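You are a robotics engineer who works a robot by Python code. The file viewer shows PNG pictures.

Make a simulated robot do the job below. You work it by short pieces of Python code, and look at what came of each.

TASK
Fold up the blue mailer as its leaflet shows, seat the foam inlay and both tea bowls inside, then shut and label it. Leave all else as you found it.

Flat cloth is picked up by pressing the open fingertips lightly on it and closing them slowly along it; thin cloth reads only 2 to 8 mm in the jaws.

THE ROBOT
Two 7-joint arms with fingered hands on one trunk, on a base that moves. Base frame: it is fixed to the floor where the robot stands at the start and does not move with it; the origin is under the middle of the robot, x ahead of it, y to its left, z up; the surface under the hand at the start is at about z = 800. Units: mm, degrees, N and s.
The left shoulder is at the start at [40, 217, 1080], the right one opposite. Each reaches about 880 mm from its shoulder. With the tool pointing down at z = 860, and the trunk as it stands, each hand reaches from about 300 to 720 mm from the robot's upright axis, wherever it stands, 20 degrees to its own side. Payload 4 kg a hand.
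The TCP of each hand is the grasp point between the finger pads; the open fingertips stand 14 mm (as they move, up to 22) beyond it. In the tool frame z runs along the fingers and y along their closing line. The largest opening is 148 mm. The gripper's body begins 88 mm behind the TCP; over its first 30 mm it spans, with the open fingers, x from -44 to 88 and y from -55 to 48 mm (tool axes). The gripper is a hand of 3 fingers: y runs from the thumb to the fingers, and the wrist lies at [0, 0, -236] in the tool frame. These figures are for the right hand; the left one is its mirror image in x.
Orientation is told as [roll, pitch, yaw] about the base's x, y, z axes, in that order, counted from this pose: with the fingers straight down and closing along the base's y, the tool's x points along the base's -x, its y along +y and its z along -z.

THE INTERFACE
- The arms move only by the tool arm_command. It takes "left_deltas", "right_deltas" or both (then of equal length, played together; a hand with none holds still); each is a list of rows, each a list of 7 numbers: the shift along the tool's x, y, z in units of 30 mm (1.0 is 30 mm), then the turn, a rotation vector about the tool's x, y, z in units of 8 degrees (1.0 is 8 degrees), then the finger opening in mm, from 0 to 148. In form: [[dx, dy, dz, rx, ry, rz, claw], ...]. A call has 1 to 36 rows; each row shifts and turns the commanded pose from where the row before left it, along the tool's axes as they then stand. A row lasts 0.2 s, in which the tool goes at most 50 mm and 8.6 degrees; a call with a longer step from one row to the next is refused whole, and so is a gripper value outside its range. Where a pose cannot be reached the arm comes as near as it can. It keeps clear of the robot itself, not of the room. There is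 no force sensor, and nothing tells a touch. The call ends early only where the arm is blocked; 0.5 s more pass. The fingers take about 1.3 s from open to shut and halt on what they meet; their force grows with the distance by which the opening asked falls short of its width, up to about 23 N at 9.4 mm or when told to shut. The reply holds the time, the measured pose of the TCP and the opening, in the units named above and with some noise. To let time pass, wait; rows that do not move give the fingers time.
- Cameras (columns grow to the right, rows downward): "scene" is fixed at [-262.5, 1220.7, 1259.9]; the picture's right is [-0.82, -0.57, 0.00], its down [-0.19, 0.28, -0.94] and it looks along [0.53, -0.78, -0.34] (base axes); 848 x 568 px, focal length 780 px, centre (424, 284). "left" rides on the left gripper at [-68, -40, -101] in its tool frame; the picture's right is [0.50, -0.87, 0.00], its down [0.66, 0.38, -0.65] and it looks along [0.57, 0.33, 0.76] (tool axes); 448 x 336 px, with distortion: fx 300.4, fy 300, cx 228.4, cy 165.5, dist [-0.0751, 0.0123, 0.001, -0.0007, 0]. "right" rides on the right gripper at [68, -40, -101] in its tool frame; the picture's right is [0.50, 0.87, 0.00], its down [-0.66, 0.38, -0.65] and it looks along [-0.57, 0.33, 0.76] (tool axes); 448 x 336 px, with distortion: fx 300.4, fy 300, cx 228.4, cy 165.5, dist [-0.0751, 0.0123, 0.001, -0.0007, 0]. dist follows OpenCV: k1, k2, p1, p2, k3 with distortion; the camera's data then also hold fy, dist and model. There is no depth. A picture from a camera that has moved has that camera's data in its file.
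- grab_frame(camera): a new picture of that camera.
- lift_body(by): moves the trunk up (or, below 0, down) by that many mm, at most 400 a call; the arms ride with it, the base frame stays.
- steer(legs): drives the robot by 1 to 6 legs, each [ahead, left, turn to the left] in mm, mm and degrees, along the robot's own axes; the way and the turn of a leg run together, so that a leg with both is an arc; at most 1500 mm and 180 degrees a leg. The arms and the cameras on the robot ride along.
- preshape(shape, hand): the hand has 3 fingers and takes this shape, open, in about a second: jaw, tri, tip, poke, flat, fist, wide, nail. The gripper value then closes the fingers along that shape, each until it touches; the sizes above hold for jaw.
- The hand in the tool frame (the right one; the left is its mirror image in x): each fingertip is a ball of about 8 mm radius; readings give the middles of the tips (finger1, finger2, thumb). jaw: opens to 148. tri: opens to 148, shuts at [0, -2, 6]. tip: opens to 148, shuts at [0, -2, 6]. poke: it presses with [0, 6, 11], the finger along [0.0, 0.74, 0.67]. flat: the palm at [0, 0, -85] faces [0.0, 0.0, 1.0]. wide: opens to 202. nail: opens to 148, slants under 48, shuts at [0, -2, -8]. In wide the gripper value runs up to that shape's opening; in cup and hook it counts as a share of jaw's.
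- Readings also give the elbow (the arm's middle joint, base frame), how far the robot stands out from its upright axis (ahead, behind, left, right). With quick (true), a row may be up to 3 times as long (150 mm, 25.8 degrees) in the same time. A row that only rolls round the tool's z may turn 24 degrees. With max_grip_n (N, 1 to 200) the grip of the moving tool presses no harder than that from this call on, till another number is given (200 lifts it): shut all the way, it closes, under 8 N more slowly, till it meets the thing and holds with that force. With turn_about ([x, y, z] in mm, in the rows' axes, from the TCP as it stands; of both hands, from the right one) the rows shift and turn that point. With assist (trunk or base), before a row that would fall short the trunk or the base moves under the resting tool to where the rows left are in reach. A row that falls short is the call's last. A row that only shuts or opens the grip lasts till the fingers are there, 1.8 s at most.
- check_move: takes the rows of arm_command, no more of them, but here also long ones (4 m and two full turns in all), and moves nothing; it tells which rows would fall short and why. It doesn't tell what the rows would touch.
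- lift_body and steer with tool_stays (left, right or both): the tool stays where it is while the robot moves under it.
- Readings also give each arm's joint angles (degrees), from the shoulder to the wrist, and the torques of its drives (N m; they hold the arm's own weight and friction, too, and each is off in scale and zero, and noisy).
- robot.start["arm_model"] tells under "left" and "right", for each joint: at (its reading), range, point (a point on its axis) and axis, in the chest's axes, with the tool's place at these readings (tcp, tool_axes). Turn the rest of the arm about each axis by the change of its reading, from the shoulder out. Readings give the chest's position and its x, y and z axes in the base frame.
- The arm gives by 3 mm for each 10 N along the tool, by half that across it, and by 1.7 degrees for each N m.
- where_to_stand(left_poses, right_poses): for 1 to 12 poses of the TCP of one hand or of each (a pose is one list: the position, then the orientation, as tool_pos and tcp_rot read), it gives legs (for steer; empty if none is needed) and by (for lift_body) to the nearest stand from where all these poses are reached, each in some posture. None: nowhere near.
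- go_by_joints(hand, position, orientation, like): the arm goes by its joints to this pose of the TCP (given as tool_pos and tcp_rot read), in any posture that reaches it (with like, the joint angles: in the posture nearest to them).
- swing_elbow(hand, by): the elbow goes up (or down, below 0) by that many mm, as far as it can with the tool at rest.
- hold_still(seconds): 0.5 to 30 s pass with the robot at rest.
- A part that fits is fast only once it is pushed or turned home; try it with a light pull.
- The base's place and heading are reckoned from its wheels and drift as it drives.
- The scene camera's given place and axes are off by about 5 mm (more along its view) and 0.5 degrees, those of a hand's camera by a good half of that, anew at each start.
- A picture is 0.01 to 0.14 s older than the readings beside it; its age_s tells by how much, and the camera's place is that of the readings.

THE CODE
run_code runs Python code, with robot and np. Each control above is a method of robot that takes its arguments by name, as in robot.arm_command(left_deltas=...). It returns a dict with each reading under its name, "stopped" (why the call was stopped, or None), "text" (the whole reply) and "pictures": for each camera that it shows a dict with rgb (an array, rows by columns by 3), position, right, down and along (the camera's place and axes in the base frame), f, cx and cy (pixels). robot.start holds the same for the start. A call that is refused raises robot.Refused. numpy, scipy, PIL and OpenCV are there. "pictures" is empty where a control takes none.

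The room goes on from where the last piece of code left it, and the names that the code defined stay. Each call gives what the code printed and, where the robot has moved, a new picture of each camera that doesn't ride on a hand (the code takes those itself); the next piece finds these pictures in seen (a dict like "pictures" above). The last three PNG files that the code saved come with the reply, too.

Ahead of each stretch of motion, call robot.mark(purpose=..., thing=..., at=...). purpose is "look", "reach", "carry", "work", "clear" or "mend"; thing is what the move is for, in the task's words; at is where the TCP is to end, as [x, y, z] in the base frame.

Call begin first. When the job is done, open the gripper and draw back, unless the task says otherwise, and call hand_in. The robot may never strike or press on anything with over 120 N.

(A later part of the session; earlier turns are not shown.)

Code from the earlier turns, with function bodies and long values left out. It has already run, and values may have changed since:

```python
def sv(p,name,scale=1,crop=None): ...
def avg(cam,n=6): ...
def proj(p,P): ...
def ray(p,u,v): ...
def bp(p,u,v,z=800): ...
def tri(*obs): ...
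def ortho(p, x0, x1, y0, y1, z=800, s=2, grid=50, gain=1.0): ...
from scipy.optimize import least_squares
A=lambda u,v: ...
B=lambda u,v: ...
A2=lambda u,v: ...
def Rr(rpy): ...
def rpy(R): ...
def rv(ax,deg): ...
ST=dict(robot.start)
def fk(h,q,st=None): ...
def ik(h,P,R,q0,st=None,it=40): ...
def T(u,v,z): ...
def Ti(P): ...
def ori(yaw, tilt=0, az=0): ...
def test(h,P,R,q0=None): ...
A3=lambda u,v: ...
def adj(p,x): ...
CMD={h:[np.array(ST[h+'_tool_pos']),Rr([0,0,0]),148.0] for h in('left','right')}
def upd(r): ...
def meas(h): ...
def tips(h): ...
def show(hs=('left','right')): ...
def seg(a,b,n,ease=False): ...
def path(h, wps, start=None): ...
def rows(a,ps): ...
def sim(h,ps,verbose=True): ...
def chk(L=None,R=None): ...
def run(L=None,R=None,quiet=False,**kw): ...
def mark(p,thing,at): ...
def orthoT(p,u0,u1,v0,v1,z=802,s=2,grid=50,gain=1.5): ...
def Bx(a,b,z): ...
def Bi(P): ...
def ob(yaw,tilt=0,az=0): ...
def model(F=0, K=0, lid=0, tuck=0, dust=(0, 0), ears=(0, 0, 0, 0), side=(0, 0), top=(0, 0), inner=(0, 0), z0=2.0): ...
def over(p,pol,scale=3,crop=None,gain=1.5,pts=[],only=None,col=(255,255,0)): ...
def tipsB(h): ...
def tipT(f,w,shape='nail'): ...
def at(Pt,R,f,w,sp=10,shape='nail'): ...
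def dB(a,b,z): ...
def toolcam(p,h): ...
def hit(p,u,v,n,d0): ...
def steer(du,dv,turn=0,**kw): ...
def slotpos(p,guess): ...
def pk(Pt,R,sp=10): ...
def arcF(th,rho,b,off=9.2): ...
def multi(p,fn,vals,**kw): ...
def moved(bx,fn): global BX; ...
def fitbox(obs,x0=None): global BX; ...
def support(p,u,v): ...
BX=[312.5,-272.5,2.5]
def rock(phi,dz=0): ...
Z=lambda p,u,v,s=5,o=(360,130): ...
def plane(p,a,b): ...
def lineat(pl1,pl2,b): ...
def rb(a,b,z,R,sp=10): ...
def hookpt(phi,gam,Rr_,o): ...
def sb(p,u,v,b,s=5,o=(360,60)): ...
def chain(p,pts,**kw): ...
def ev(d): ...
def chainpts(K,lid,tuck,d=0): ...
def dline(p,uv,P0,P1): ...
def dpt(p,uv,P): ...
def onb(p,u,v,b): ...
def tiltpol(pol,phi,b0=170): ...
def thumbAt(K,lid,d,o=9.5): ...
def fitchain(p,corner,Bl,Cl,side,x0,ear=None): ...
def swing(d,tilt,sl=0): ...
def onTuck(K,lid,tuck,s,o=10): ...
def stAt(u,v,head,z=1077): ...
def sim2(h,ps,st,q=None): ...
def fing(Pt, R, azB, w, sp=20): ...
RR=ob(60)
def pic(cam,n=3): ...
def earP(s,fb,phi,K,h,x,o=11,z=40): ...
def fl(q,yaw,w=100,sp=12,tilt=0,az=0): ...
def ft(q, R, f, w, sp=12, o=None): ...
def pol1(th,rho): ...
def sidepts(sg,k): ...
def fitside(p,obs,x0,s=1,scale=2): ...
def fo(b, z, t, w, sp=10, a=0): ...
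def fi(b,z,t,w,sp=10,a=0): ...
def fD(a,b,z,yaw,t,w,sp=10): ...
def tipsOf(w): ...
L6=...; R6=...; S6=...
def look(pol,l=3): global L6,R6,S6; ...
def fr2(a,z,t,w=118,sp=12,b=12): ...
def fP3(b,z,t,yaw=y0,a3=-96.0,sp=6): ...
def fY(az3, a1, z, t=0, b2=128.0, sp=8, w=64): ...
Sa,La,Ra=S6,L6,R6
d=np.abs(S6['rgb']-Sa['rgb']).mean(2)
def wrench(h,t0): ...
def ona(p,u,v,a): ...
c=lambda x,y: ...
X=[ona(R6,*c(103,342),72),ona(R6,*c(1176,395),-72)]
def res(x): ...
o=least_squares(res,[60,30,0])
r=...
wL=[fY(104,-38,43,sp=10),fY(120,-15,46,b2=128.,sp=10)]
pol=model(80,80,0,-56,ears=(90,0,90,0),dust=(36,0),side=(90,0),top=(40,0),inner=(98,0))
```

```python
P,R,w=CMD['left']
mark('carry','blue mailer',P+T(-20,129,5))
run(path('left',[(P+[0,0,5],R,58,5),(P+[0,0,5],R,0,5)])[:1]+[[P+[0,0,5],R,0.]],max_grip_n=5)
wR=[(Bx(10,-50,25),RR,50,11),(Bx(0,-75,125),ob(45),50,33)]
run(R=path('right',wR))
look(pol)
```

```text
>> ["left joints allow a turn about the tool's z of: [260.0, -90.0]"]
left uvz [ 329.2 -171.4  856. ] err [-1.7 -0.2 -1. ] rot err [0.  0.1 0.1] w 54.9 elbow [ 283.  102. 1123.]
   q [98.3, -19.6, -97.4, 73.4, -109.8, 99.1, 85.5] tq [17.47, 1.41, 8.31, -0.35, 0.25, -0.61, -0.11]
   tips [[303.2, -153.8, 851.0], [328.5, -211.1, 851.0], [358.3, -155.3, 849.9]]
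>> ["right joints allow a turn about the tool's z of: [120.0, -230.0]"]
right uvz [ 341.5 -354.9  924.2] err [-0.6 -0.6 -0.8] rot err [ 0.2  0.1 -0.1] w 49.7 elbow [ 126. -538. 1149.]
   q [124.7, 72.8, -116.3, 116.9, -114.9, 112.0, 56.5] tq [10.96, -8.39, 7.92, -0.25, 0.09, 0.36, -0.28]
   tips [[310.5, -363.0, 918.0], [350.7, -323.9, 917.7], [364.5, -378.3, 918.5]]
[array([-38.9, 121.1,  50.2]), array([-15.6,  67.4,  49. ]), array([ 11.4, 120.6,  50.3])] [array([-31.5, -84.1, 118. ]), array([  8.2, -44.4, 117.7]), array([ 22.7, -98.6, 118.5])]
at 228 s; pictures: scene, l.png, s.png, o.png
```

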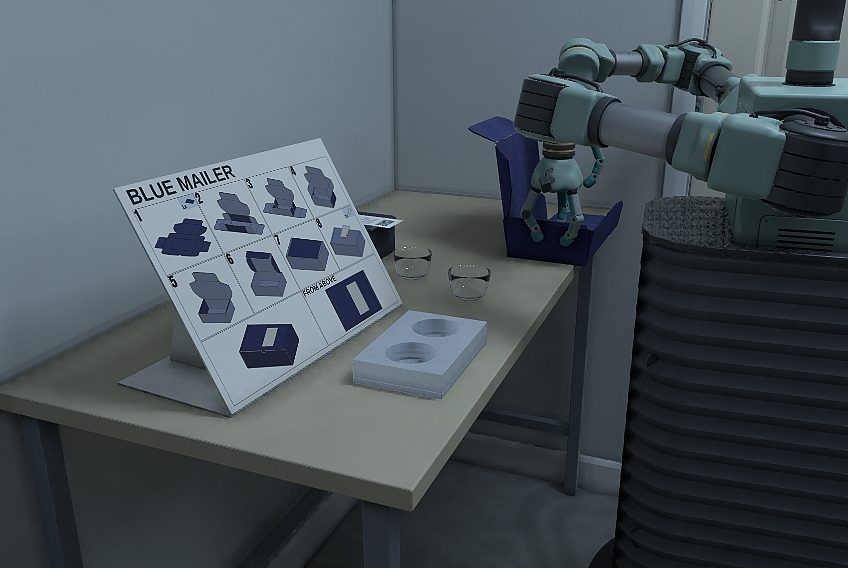

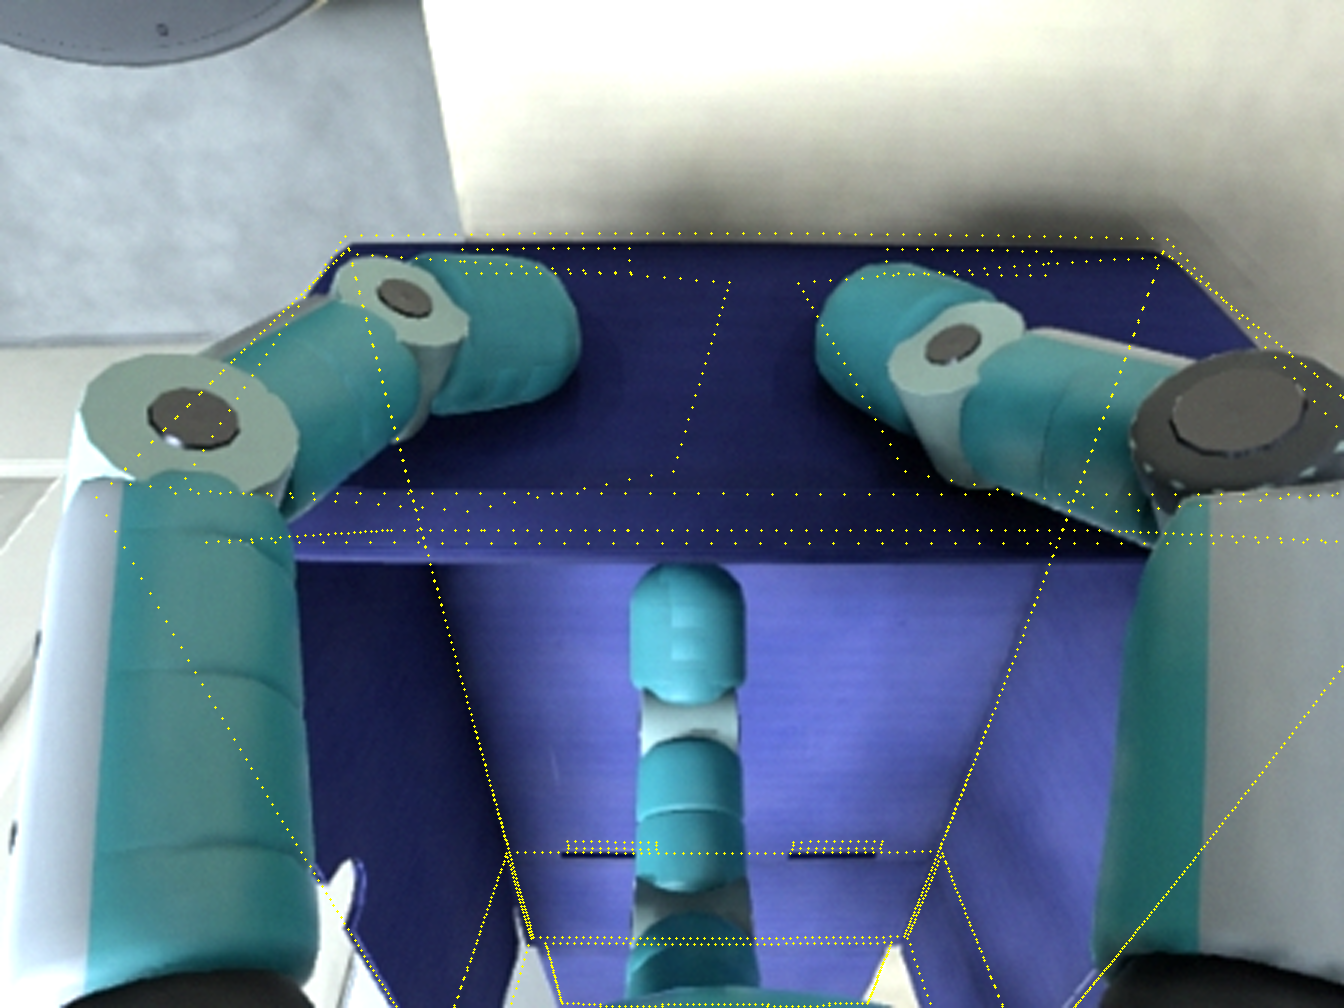

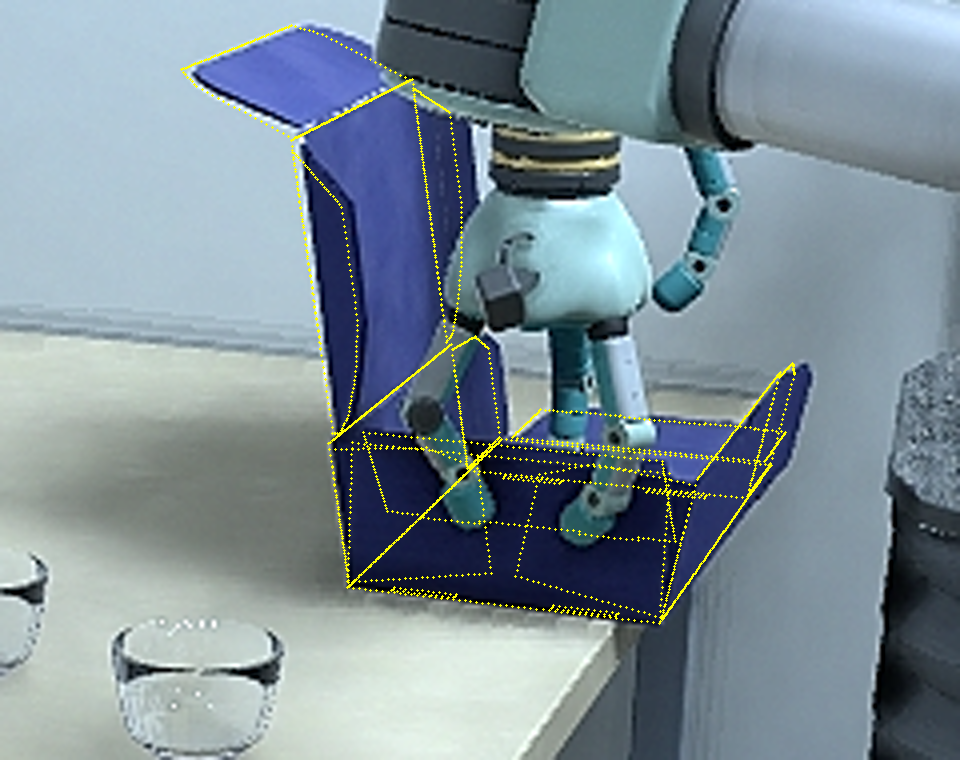

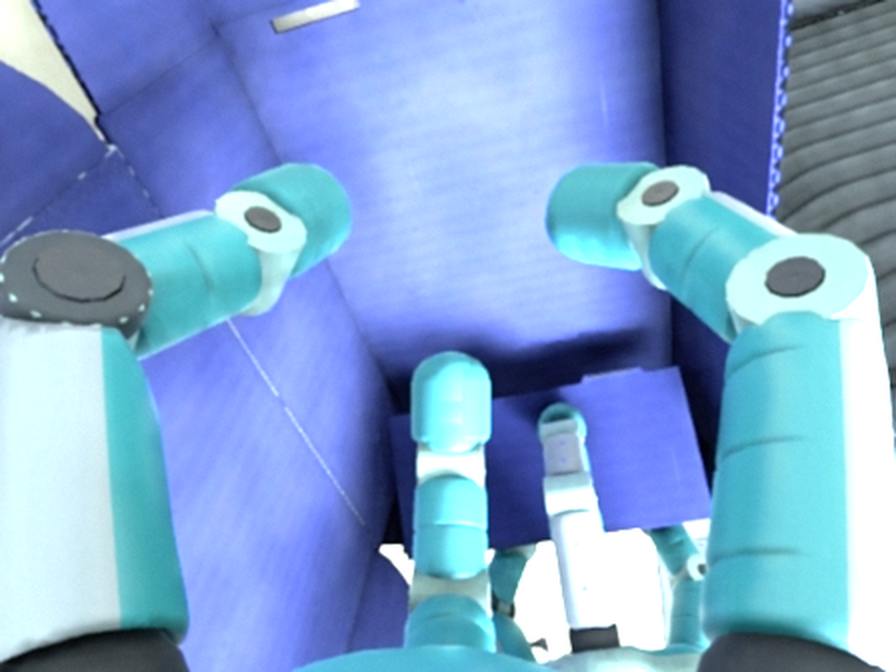

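```python
P0=meas('left')[0].copy()
steer(-20,130,0)
d=Ti(meas('left')[0])-Ti(P0); print(d); BX[0]+=d[0]-1; BX[1]+=d[1]-5
Rw=ob(0)
wR=[(Bx(0,-170,130),ob(20),50,35),(Bx(0,-265,110),Rw,50,35)]
pR=path('right',wR); chk(R=pR)
mark('reach','blue mailer: right ears',wR[-1][0])
run(R=pR)
r=robot.preshape(shape='wide',hand='right'); upd(r); CMD['right'][2]=202.
show(); print(ST['right_fingertips'])
S6=pic('scene');L6=pic('left');R6=pic('right')
pol=model(78,80,0,-56,ears=(90,0,90,0),dust=(36,0),side=(90,0),top=(40,0),inner=(98,0))
sv(over(L6,pol,scale=2,gain=2.5),'l.png'); sv(over(S6,pol,scale=4,gain=2,crop=(420,90,680,310)),'s.png');sv(over(R6,pol,scale=3,gain=2),'o.png')
```

```text
base [-102.1  133.6    0. ] 18.4 None
[-18.50857945 131.43212121   1.5       ]
right 7 rows; ik err 0.0 elbow v -437.0 -415.0 z 1104.0 end [  45. -437. 1104.] q [ 130.   85. -121.   91. -129.  122.   59.]
   every row is in reach
>> ["right joints allow a turn about the tool's z of: [110.0, -230.0]"]
right uvz [ 321.4 -415.9  907. ] err [ 1.1  2.1 -3. ] rot err [ 0.1 -0.1  0.1] w 49.7 elbow [  40. -432. 1102.]
   q [125.6, 86.3, -116.3, 91.6, -130.1, 122.9, 58.4] tq [8.39, -11.03, 8.22, 0.75, 0.13, 0.29, -0.3]
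   tips [[293.7, -399.8, 900.8], [349.8, -400.3, 900.5], [321.3, -448.6, 901.3]]
left uvz [311.2 -42.1 856.7] err [ 1.3  1.  -0.3] rot err [-0.   0.2  0. ] w 44.7 elbow [ 263.  235. 1124.]
   q [98.1, -19.4, -97.5, 74.0, -110.1, 98.7, 86.0] tq [16.19, 2.25, 6.7, -0.59, 0.17, -0.02, -0.07]
   tips [[289.9, -29.0, 851.6], [310.7, -79.5, 851.1], [333.9, -29.6, 852.4]]
right uvz [ 321.7 -416.3  908.9] err [ 1.4  1.6 -1.1] rot err [ 0.1 -0.1  0.1] w 168.5 elbow [  43. -433. 1102.]
   q [125.7, 86.1, -116.2, 91.6, -130.1, 123.0, 58.5] tq [8.14, -10.32, 7.6, 0.71, 0.18, 0.29, -0.35]
   tips [[228.7, -361.3, 920.3], [417.4, -363.3, 920.1], [320.9, -519.5, 915.2]]
[[93.5, 54.1, -11.5], [-95.2, 54.1, -10.9], [-0.3, -103.2, -6.5]]
at 234 s; pictures: scene, l.png, s.png, o.png
```

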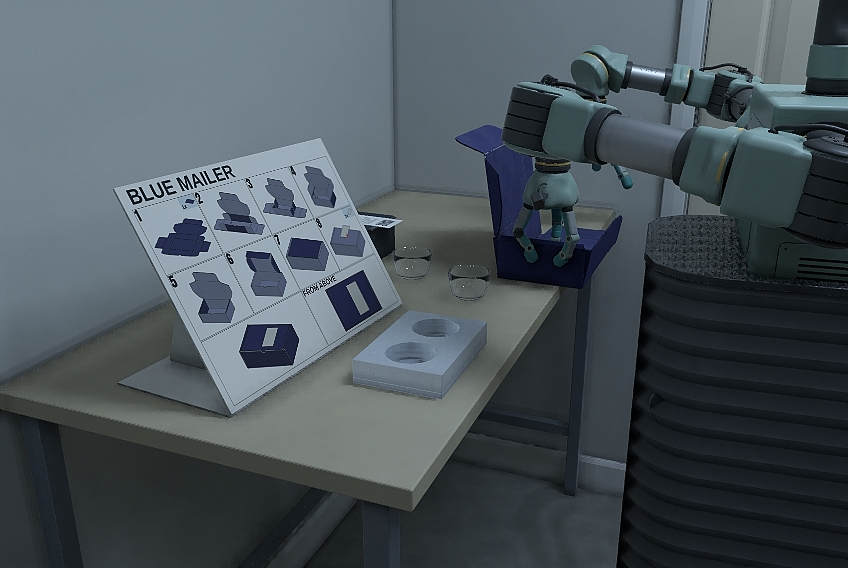

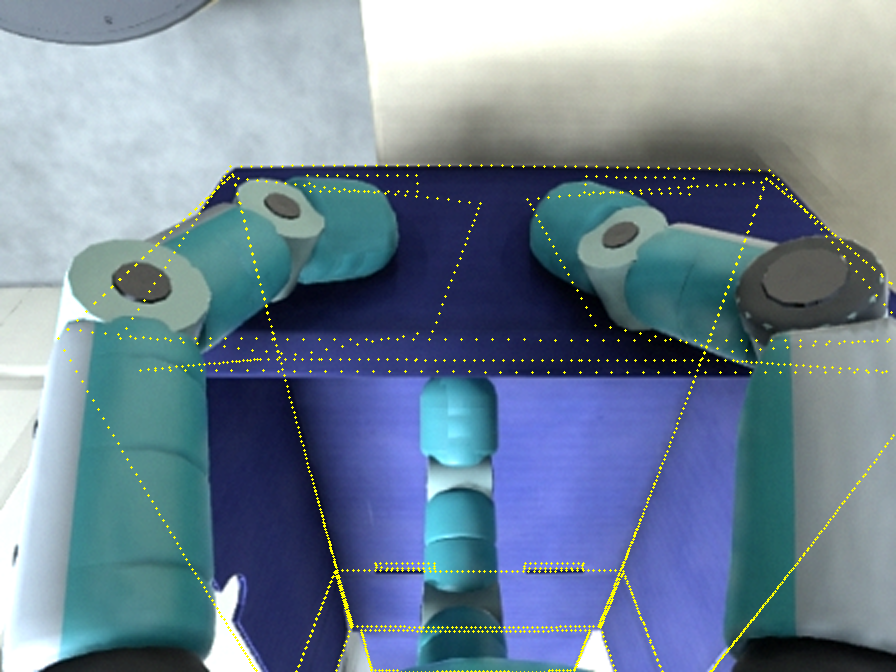

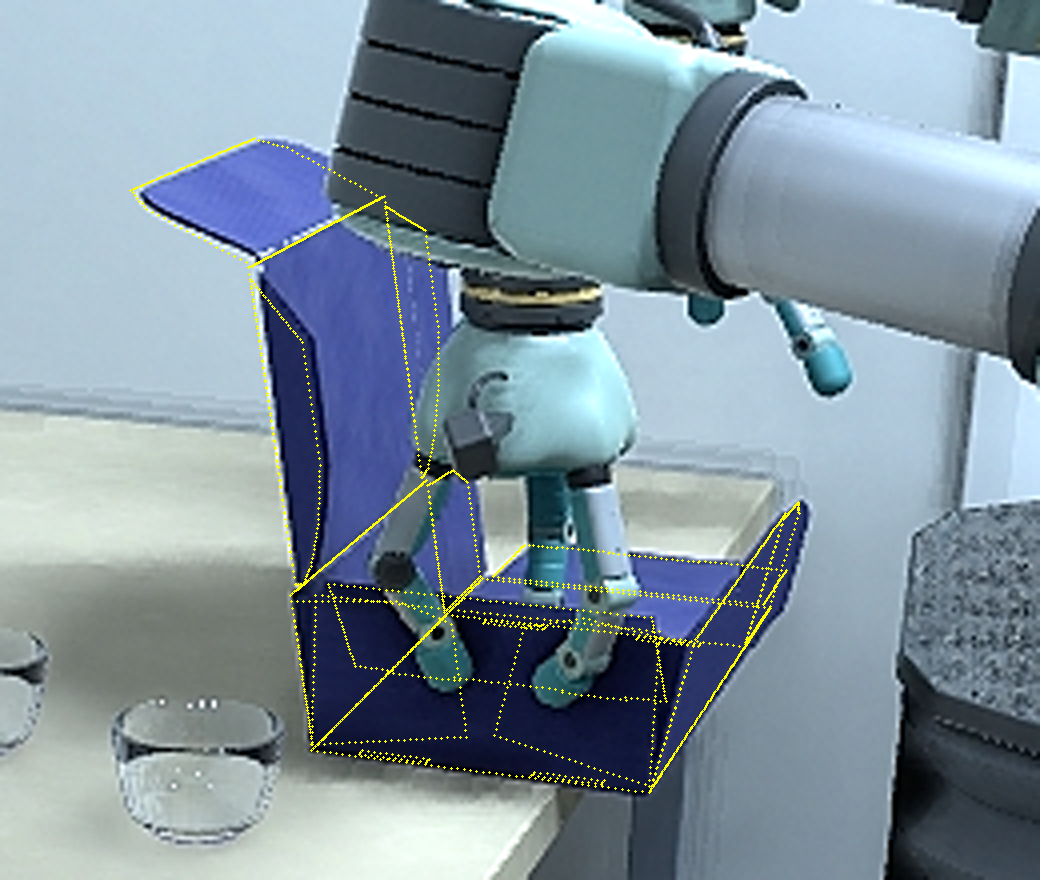

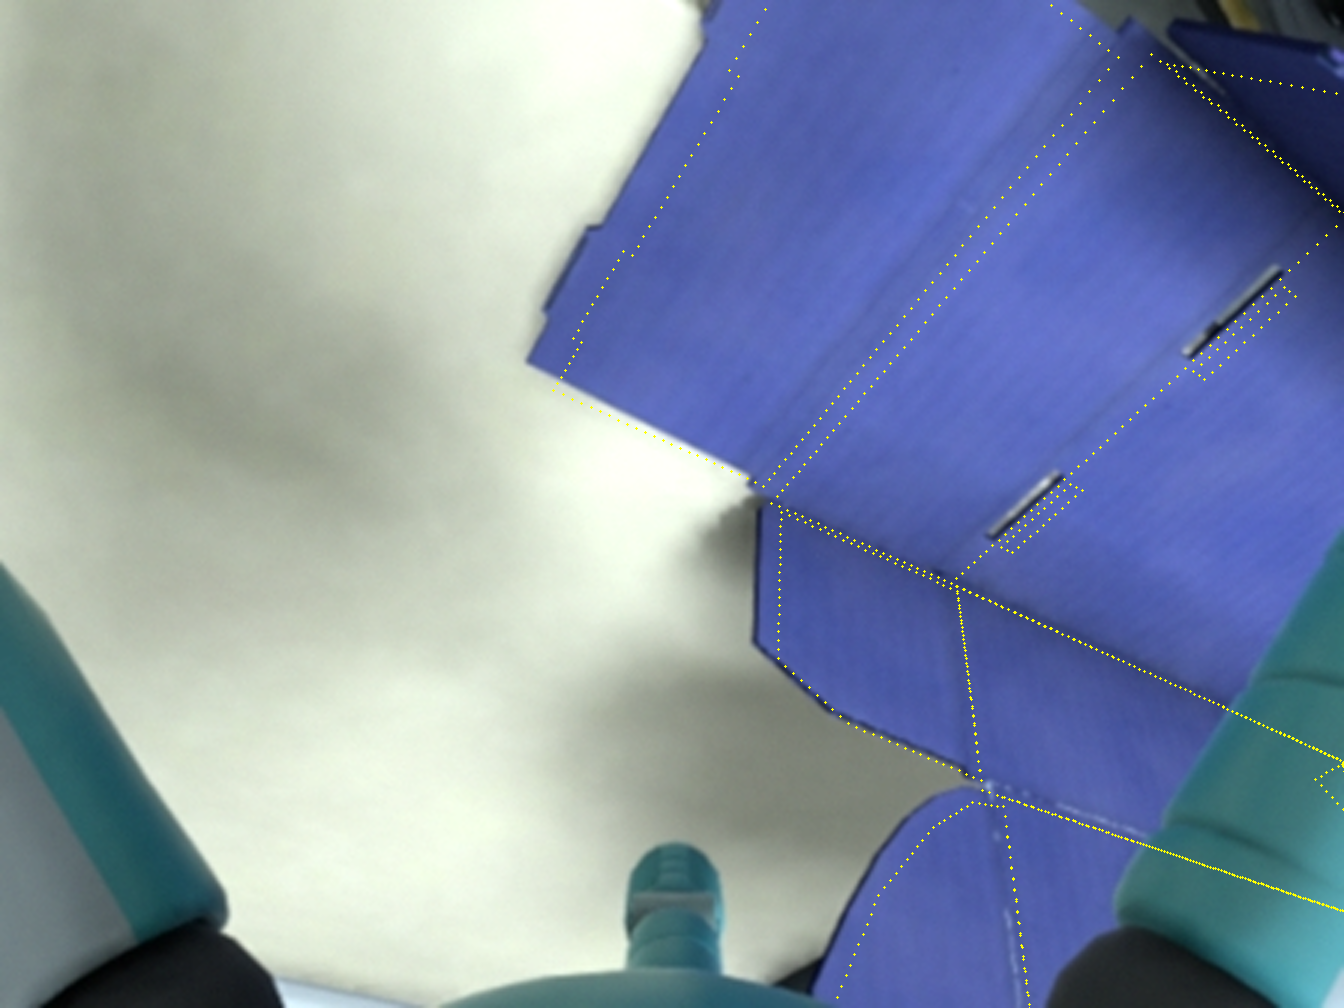

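```python
BXs=list(BX)
fitbox([(R6,527/3,361/3,(72,-265,2.5)),(R6,992/3,536/3,(55,-110.5,2)),(R6,1060/3,474/3,(24,-110.5,2)),(R6,1187/3,354/3,(-24,-110.5,2)),(R6,1280/3,268/3,(-55,-110.5,2)),(R6,1130/3,18/3,(-76.5,-189,2.5))])
BXR=list(BX)
print('back ear tip',onb(R6,755/3,640/3,-185.5).round(1),'front ear',onb(R6,1172/3,20/3,-185.5).round(1),onb(R6,1344/3,45/3,-185.5).round(1))
def fun(b,z,tau,a=-3,w=202,sp=20):
    R=ob(60,tau,90); r=8+w/2; zt=-12 if w>195 else np.interp(w,[148,175,202],[6,-1,-12])
    m=np.array([r*np.cos(np.radians(150))/2,(r*0.5-r)/2,zt]); m=(np.array([r*np.cos(np.radians(150)),r*.5,zt])+np.array([0,-r,zt]))/2
    return (Bx(a,b,z)-R@m,R,float(w),sp)
wR=[(Bx(0,-255,120),ob(45,18,90),202,30),fun(-235,60,52),fun(-208,27,66),fun(-112,30,70,sp=12)]
for w in wR: print(Bi(w[0]).round(),'wrist',Ti(w[0]-236*w[1][:,2]).round(),[Bi(w[0]+w[1]@np.array(t)).round() for t in [(94,54,-12),(-94,54,-12),(0,-109,-12)]])
pR=path('right',wR); chk(R=pR)
```

```text
fit [ 321.9 -162.3   -1.3] res [-0.2  1.2 -0.5 -0.7  0.2 -1.3 -0.4  0.2 -0.5  0.1  1.5  0.3]
back ear tip [  85.2 -185.5   55.7] front ear [ -80.1 -185.5    8.3] [ -89.5 -185.5   58.4]
[   0. -255.  120.] wrist [ 315. -490. 1144.] [array([-105., -286.,  123.]), array([  28., -159.,  164.]), array([  77., -332.,  108.])]
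[ -50. -242.   31.] wrist [ 262. -589.  976.] [array([-144., -285.,   -4.]), array([ -50., -185.,  124.]), array([  44., -285.,   -4.])]
[ -50. -208.   -3.] wrist [ 262. -585.  893.] [array([-144., -241.,  -48.]), array([ -50., -175.,  101.]), array([  44., -241.,  -48.])]
[ -50. -110.    0.] wrist [ 264. -493.  881.] [array([-144., -140.,  -47.]), array([-50., -84., 106.]), array([  44., -140.,  -47.])]
right 25 rows; ik err 0.3 elbow v -443.0 -421.0 z 1046.0 end [  59. -435. 1061.] q [  91.   83. -135.   75.  -35.   98.  -42.]
   every row is in reach
at 234 s; pictures: scene
```

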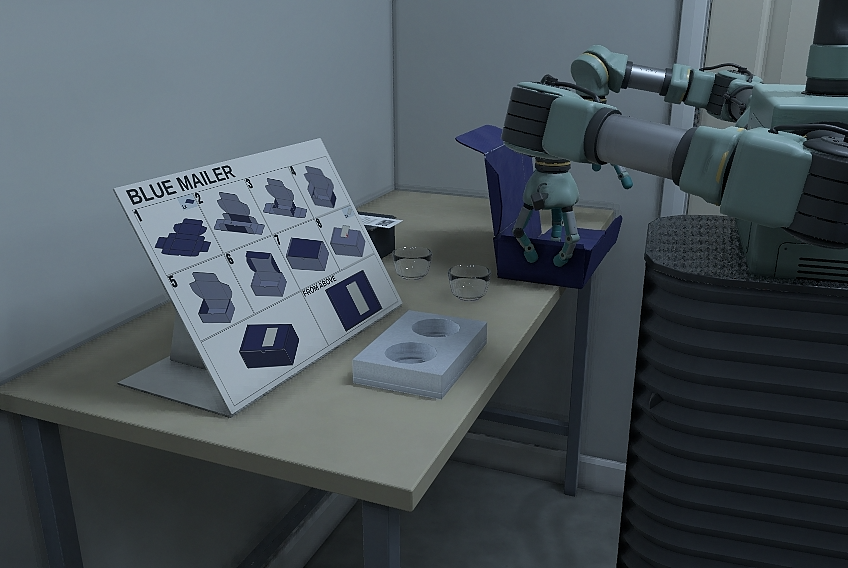

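```python
def fun(b,z,tau,a=-2,w=202,sp=20):
    R=ob(60,tau,90); r=8+w/2; zt=np.interp(w,[148,175,202],[6,-1,-12])
    m=(np.array([r*np.cos(np.radians(30)),r*.5,zt])+np.array([0,-r,zt]))/2
    return (Bx(a,b,z)-R@m,R,float(w),sp)
wR=[(Bx(0,-250,125),ob(40,12,90),202,30),fun(-240,62,42,sp=28),fun(-207,27,60),fun(-112,30,70,sp=12)]
for w in wR: print(Bi(w[0]).round(),'wrist',Ti(w[0]-236*w[1][:,2]).round(),'cam',Bi(w[0]+w[1]@np.array([68,-40,-101.])).round(),[Bi(w[0]+w[1]@np.array(t)).round() for t in [(94,54,-12),(-94,54,-12),(0,-109,-12)]])
pR=path('right',wR); chk(R=pR)
T3=np.array([[Bi(p[0]+p[1]@np.array(t)) for t in [(94,54,-12),(-94,54,-12),(0,-109,-12)]] for p in pR]); print(T3[:16,1].round())
```

```text
[   0. -250.  125.] wrist [ 315. -461. 1156.] cam [ -26. -344.  208.] [array([-107., -271.,  133.]), array([  37., -153.,  158.]), array([  70., -334.,  119.])]
[  -2. -191.   90.] wrist [ 312. -512. 1065.] cam [  -1. -318.  112.] [array([ -96., -240.,   62.]), array([  -2., -119.,  171.]), array([  92., -240.,   62.])]
[  -2. -169.   68.] wrist [ 312. -536.  986.] cam [  -1. -296.   50.] [array([ -96., -207.,   27.]), array([  -2., -126.,  168.]), array([  92., -207.,   27.])]
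[ -2. -82.  77.] wrist [ 313. -466.  958.] cam [  -1. -204.   38.] [array([ -96., -112.,   30.]), array([ -2., -56., 183.]), array([  92., -112.,   30.])]
right 22 rows; ik err 0.3 elbow v -441.0 -432.0 z 1075.0 end [  61. -434. 1075.] q [ 100.   83. -126.   79.  -41.   97.  -23.]
   every row is in reach
[[  90. -190.  128.]
 [  81. -180.  133.]
 [  71. -171.  139.]
 [  61. -164.  146.]
 [  49. -158.  152.]
 [  37. -153.  158.]
 [  30. -143.  162.]
 [  22. -135.  165.]
 [  14. -128.  168.]
 [   6. -123.  170.]
 [  -2. -119.  171.]
 [  -2. -120.  171.]
 [  -2. -123.  170.]
 [  -2. -126.  168.]
 [  -2. -117.  170.]
 [  -2. -108.  172.]]
at 234 s; pictures: scene
```

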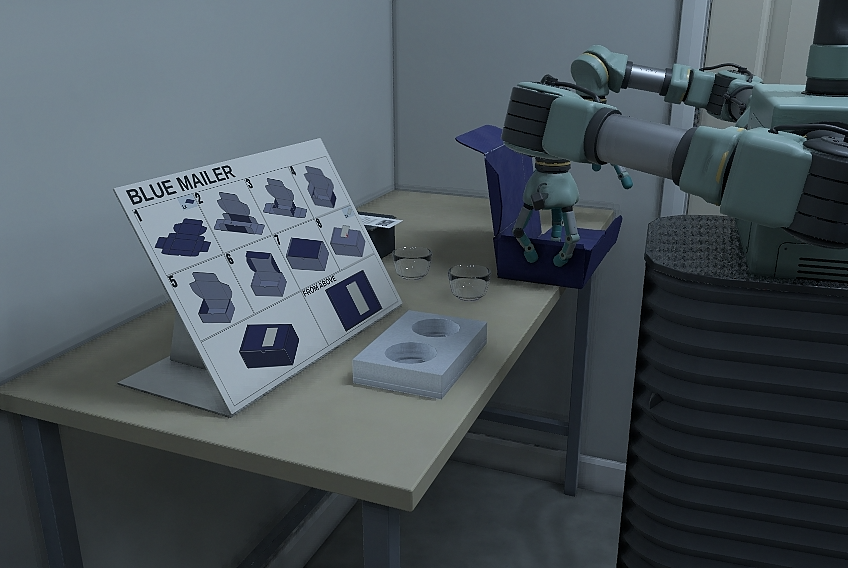

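```python
mark('reach','blue mailer: front and back walls',wR[2][0])
run(R=path('right',wR[:3]))
def look3(pol,crop=(420,90,680,310)):
    global S6,L6,R6
    S6=pic('scene');L6=pic('left');R6=pic('right')
    sv(over(L6,pol,scale=2,gain=2.5),'l.png'); sv(over(S6,pol,scale=4,gain=2,crop=crop),'s.png');sv(over(R6,pol,scale=3,gain=2),'o.png')
    print([Bi(t).round(1) for t in tipsB('left')],[Bi(t).round(1) for t in tipsB('right')])
look3(pol)
```

```text
>> ["right joints allow a turn about the tool's z of: [210.0, -140.0]"]
right uvz [ 318.4 -329.7  868.2] err [2.3 1.9 0. ] rot err [ 0.4 -0.1 -0.1] w 201.9 elbow [  68. -429. 1078.]
   q [98.5, 82.8, -121.3, 63.4, -58.2, 112.7, -31.8] tq [7.94, -4.6, 6.18, -0.79, 0.88, 0.89, -0.35]
   tips [[222.7, -364.5, 826.3], [319.6, -285.0, 970.6], [412.7, -370.0, 827.6]]
[array([-35.2, 132.8,  51.7]), array([-14.2,  84.8,  50.9]), array([  7.6, 132.8,  52.5])] [array([ -94.6, -204.3,   26.3]), array([   0.5, -122.7,  170.6]), array([  95.4, -205.6,   27.6])]
at 238 s; pictures: scene, l.png, s.png, o.png
```

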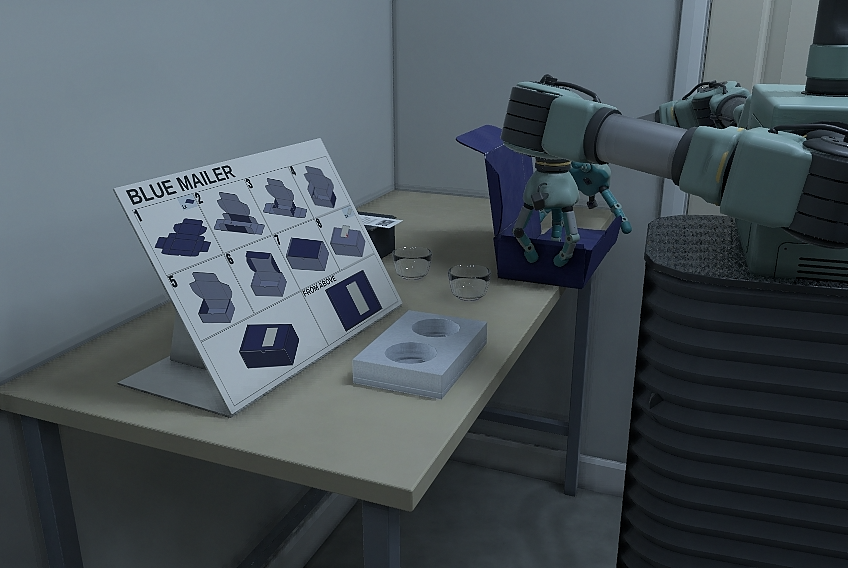

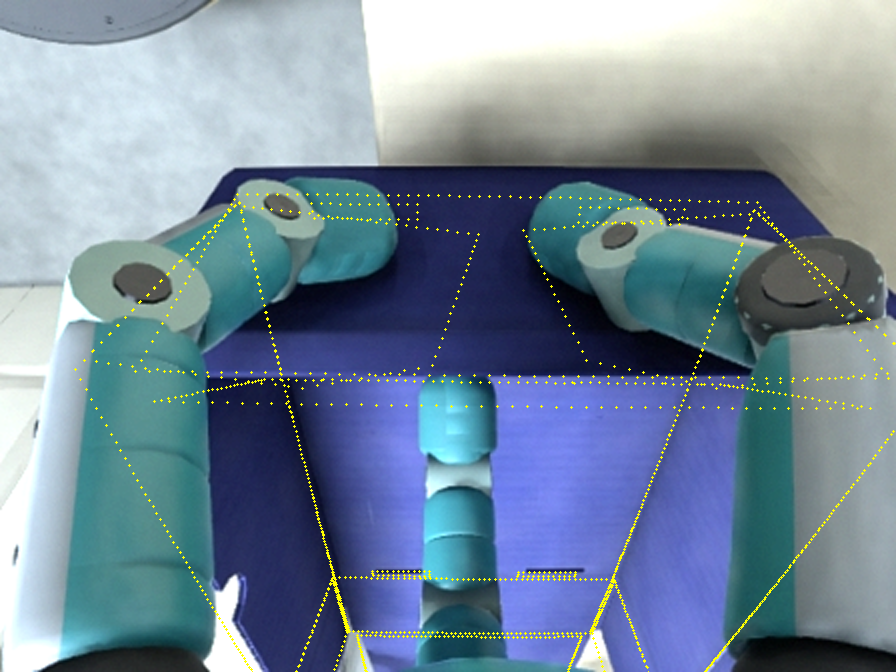

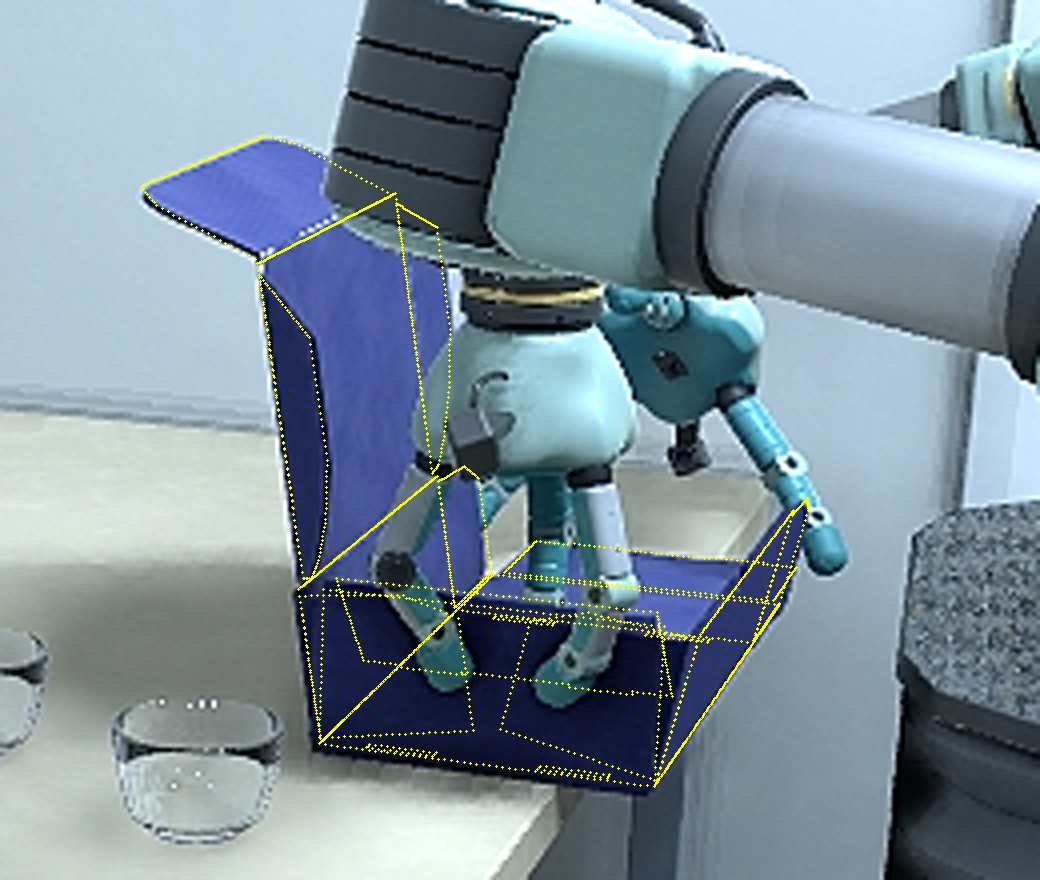

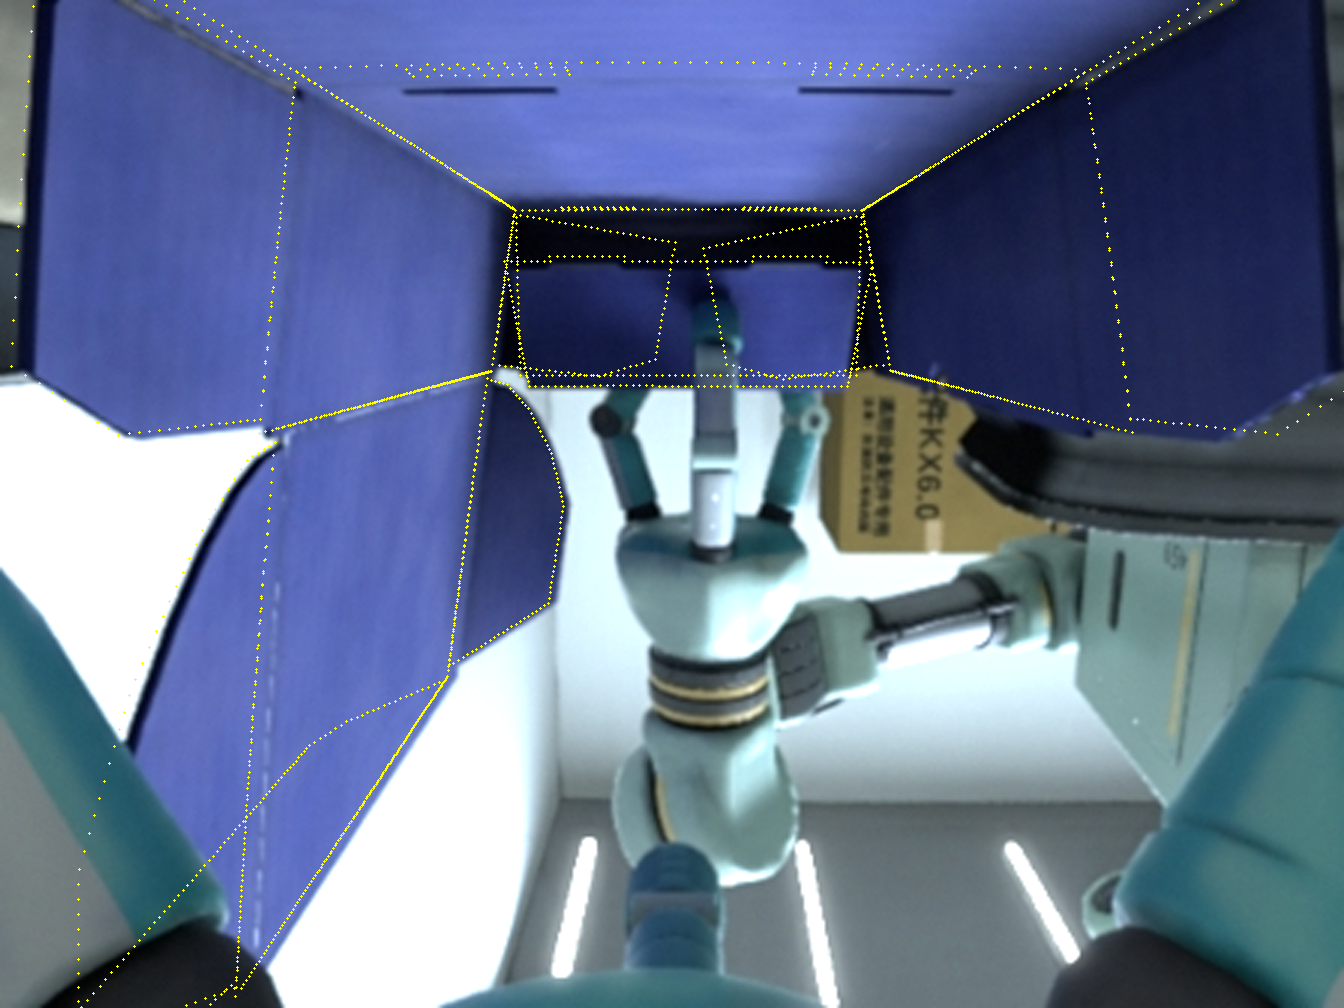

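```python
sv(np.clip(pic('right',6)['rgb']*9,0,255),'d.png',8,(150,55,310,140))
wR=[fun(-165,28,64,a=-1,sp=12),fun(-110,30,70,a=-1,sp=11)]
pR=path('right',wR)
P,R,w=CMD['left']; pL=[[P,R,0.]]*4+[[P,R,52.]]
mark('work','blue mailer: front and back walls',wR[-1][0])
run(pL,pR)
pol=model(87,87,0,-56,ears=(90,45,90,45),dust=(36,0),side=(90,0),top=(55,0),inner=(80,0))
S6=pic('scene');R6=pic('right')
sv(over(S6,pol,scale=4,gain=2,crop=(420,90,680,310)),'s.png');sv(over(R6,pol,scale=3,gain=2.5),'o.png')
print([Bi(t).round(1) for t in tipsB('left')],[Bi(t).round(1) for t in tipsB('right')])
```

```text
>> ["left joints allow a turn about the tool's z of: [260.0, -90.0]", "right joints allow a turn about the tool's z of: [200.0, -150.0]"]
left uvz [310.8 -40.8 856.7] err [ 0.9  2.4 -0.3] rot err [-0.1  0.2  0.4] w 51.3 elbow [ 265.  235. 1126.]
   q [98.2, -19.3, -97.5, 74.0, -110.0, 98.9, 86.2] tq [16.89, 0.86, 7.35, -0.29, 0.11, -0.69, -0.24]
   tips [[285.8, -25.9, 852.0], [311.0, -82.5, 850.1], [337.0, -25.0, 850.4]]
right uvz [ 323.6 -242.2  877.1] err [ 4.5  0.1 -0. ] rot err [-0.4 -0.1 -0.3] w 200.7 elbow [  58. -432. 1074.]
   q [93.8, 84.0, -118.2, 79.7, -42.5, 96.4, -21.7] tq [7.99, -2.97, 7.33, 2.46, 1.1, 0.96, -0.39]
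   tips [[228.2, -268.6, 829.6], [324.4, -214.6, 985.4], [417.3, -276.2, 830.8]]
[array([-39.1, 135.5,  52. ]), array([-12.6,  79.6,  50.1]), array([ 12.1, 137.6,  50.4])] [array([ -91.3, -108.3,   29.6]), array([  3.7, -52.3, 185.4]), array([  98. , -111.8,   30.8])]
at 240 s; pictures: scene, d.png, s.png, o.png
```

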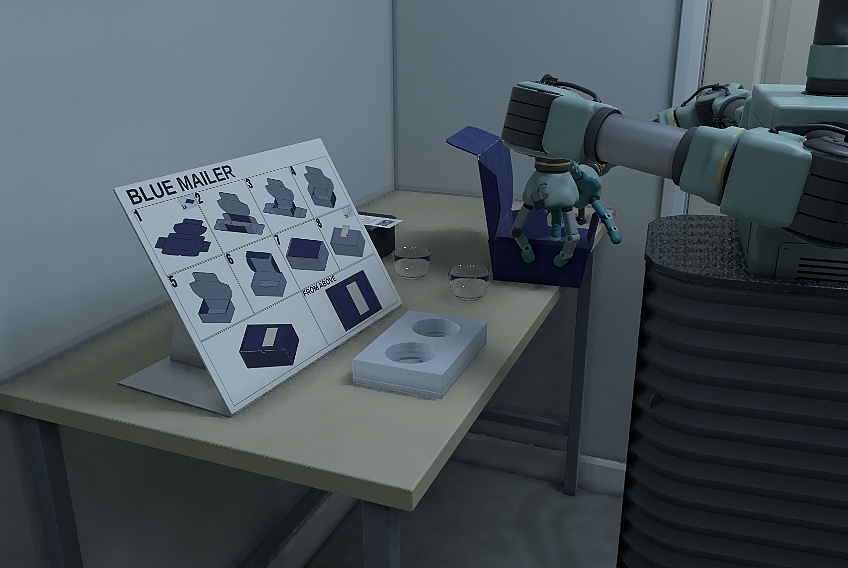

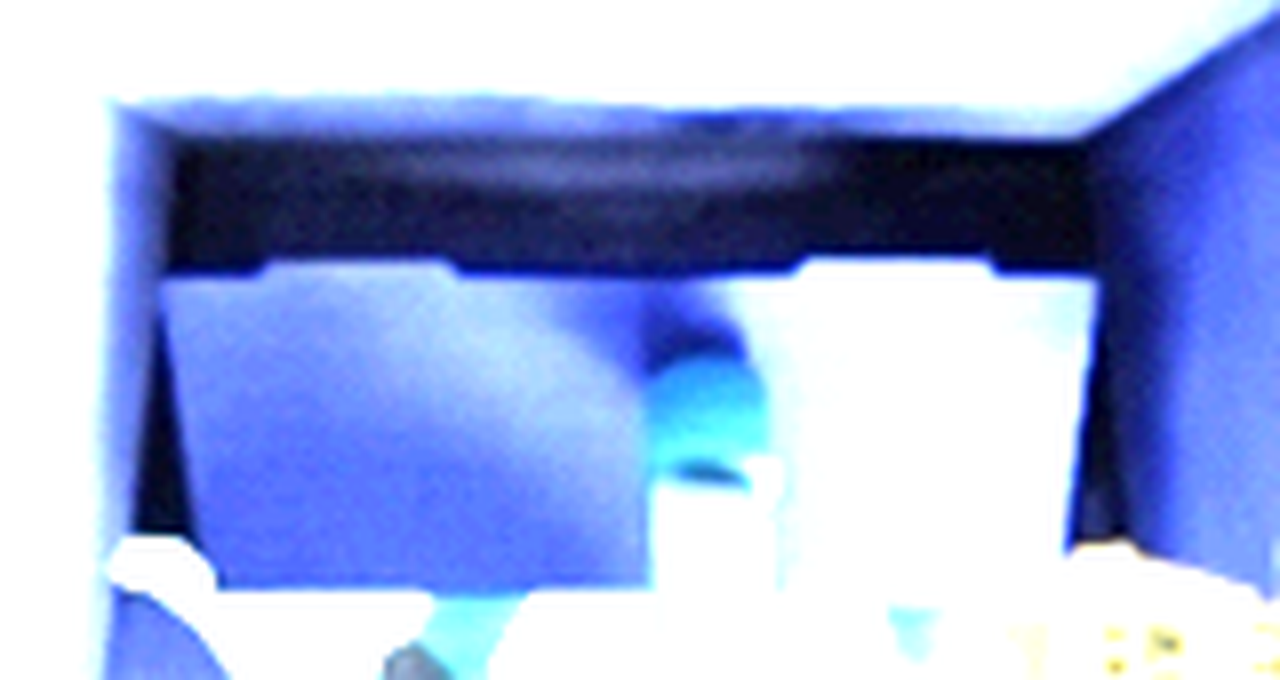

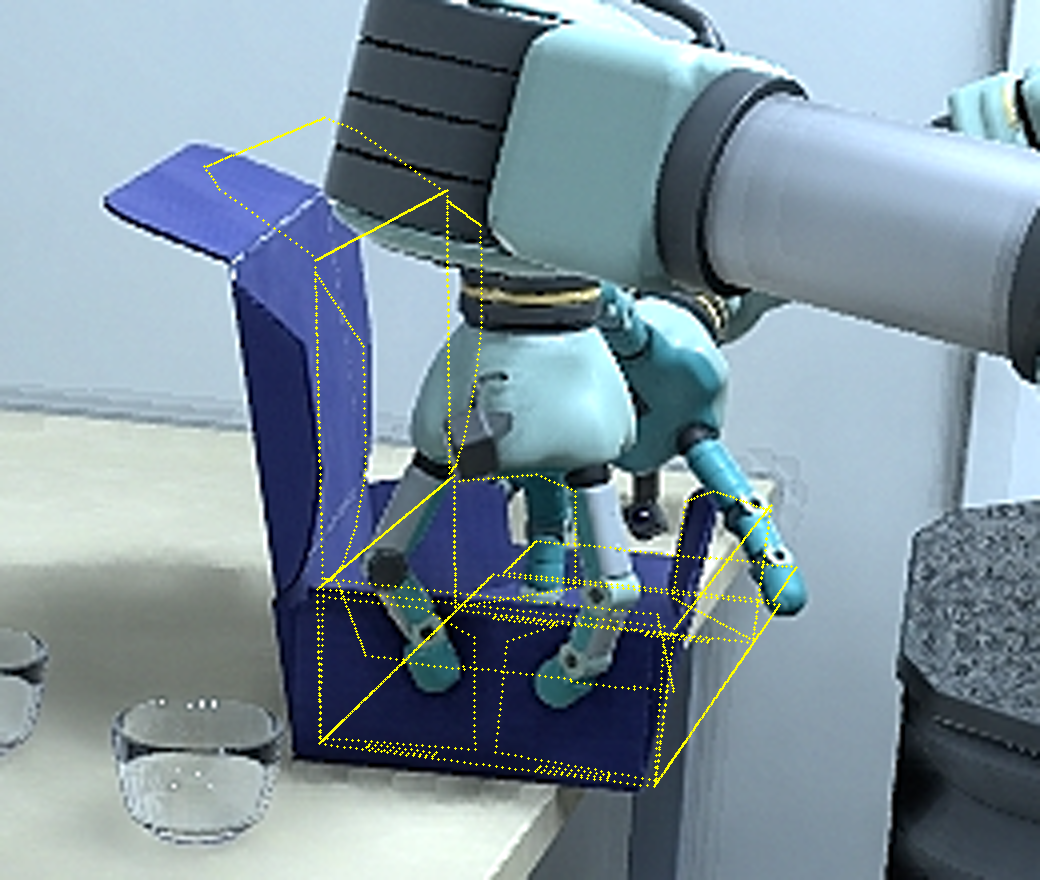

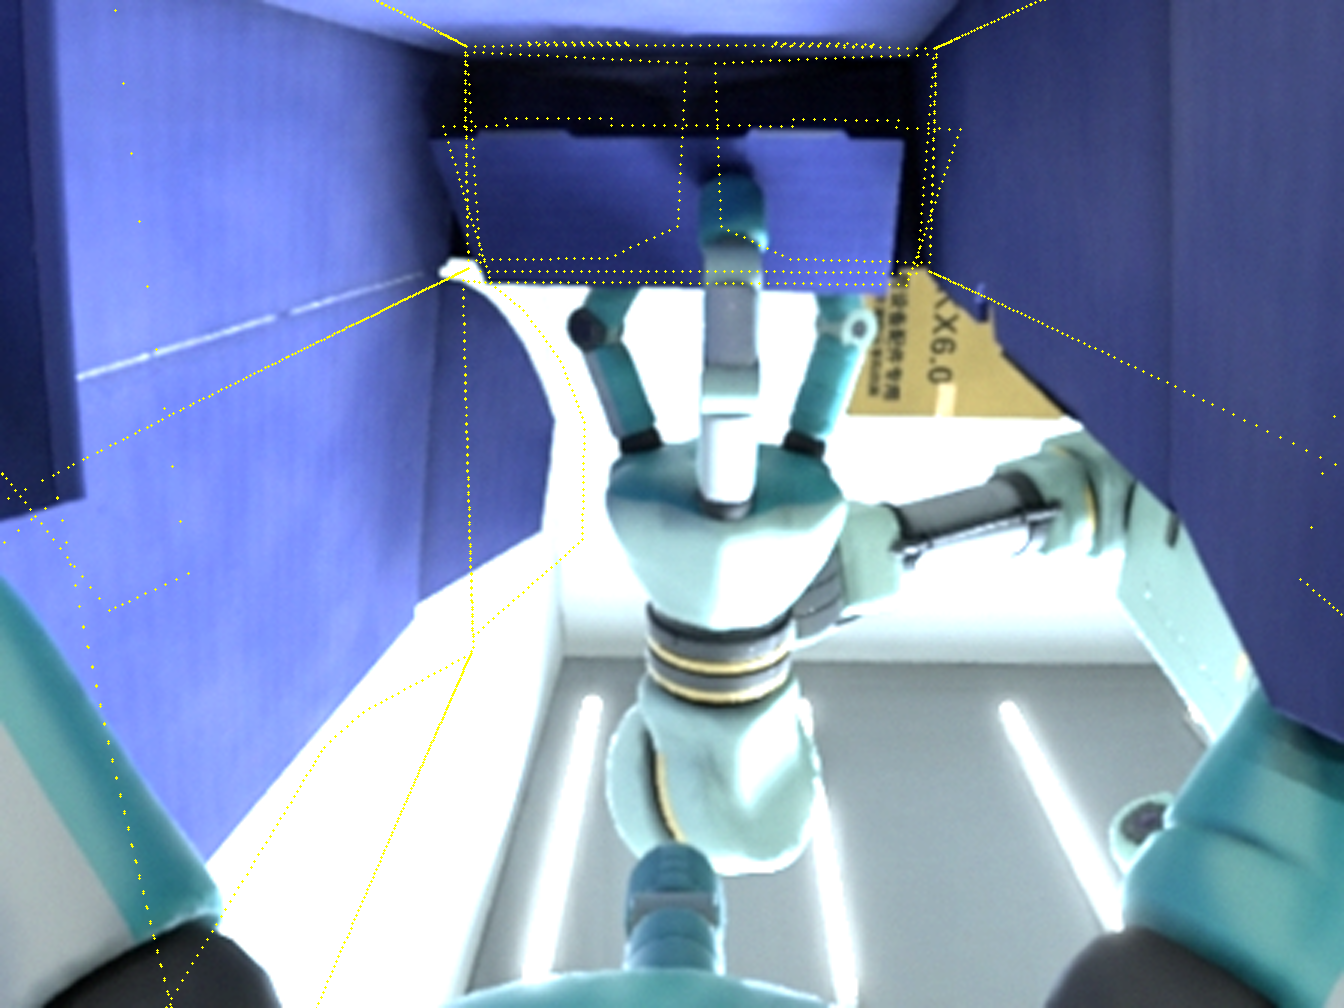

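```python
wR=[fun(-152,28,66,a=-4,sp=11)]
pR=path('right',wR)
P,R,w=CMD['left']; pL=[[P,R,52.]]*3+[[P,R,36.]]*3
mark('mend','blue mailer: front and back walls',wR[-1][0])
run(pL,pR,max_grip_n=200)
pol=model(82,80,0,-56,ears=(90,25,90,35),dust=(36,0),side=(90,0),top=(40,0),inner=(98,0))
look3(pol)
```

```text
>> ["left joints allow a turn about the tool's z of: [260.0, -90.0]", "right joints allow a turn about the tool's z of: [200.0, -140.0]"]
left uvz [310.3 -40.8 856.5] err [ 0.3  2.3 -0.5] rot err [-0.1  0.3  0.1] w 44.9 elbow [ 264.  240. 1125.]
   q [98.1, -19.1, -97.4, 74.5, -110.1, 98.7, 86.3] tq [16.71, 2.94, 7.08, -0.32, 0.23, 0.02, -0.06]
   tips [[291.8, -29.0, 852.4], [308.8, -77.7, 851.7], [333.6, -27.3, 852.3]]
right uvz [ 316.8 -279.1  873.1] err [1.6 1.9 0.2] rot err [ 0.  0. -0.] w 200.9 elbow [  57. -431. 1075.]
   q [94.2, 84.4, -117.4, 73.8, -49.4, 103.5, -25.0] tq [7.75, -2.11, 7.14, 0.56, 0.84, 0.84, -0.24]
   tips [[219.8, -310.3, 828.6], [318.0, -244.8, 979.5], [409.3, -315.1, 829.3]]
[array([-33. , 132.6,  52.4]), array([-14.9,  84.2,  51.7]), array([  8.7, 135.2,  52.3])] [array([ -98.8, -150.2,   28.6]), array([ -2.1, -82.6, 179.5]), array([  90.9, -150.8,   29.3])]
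at 242 s; pictures: scene, l.png, s.png, o.png
```

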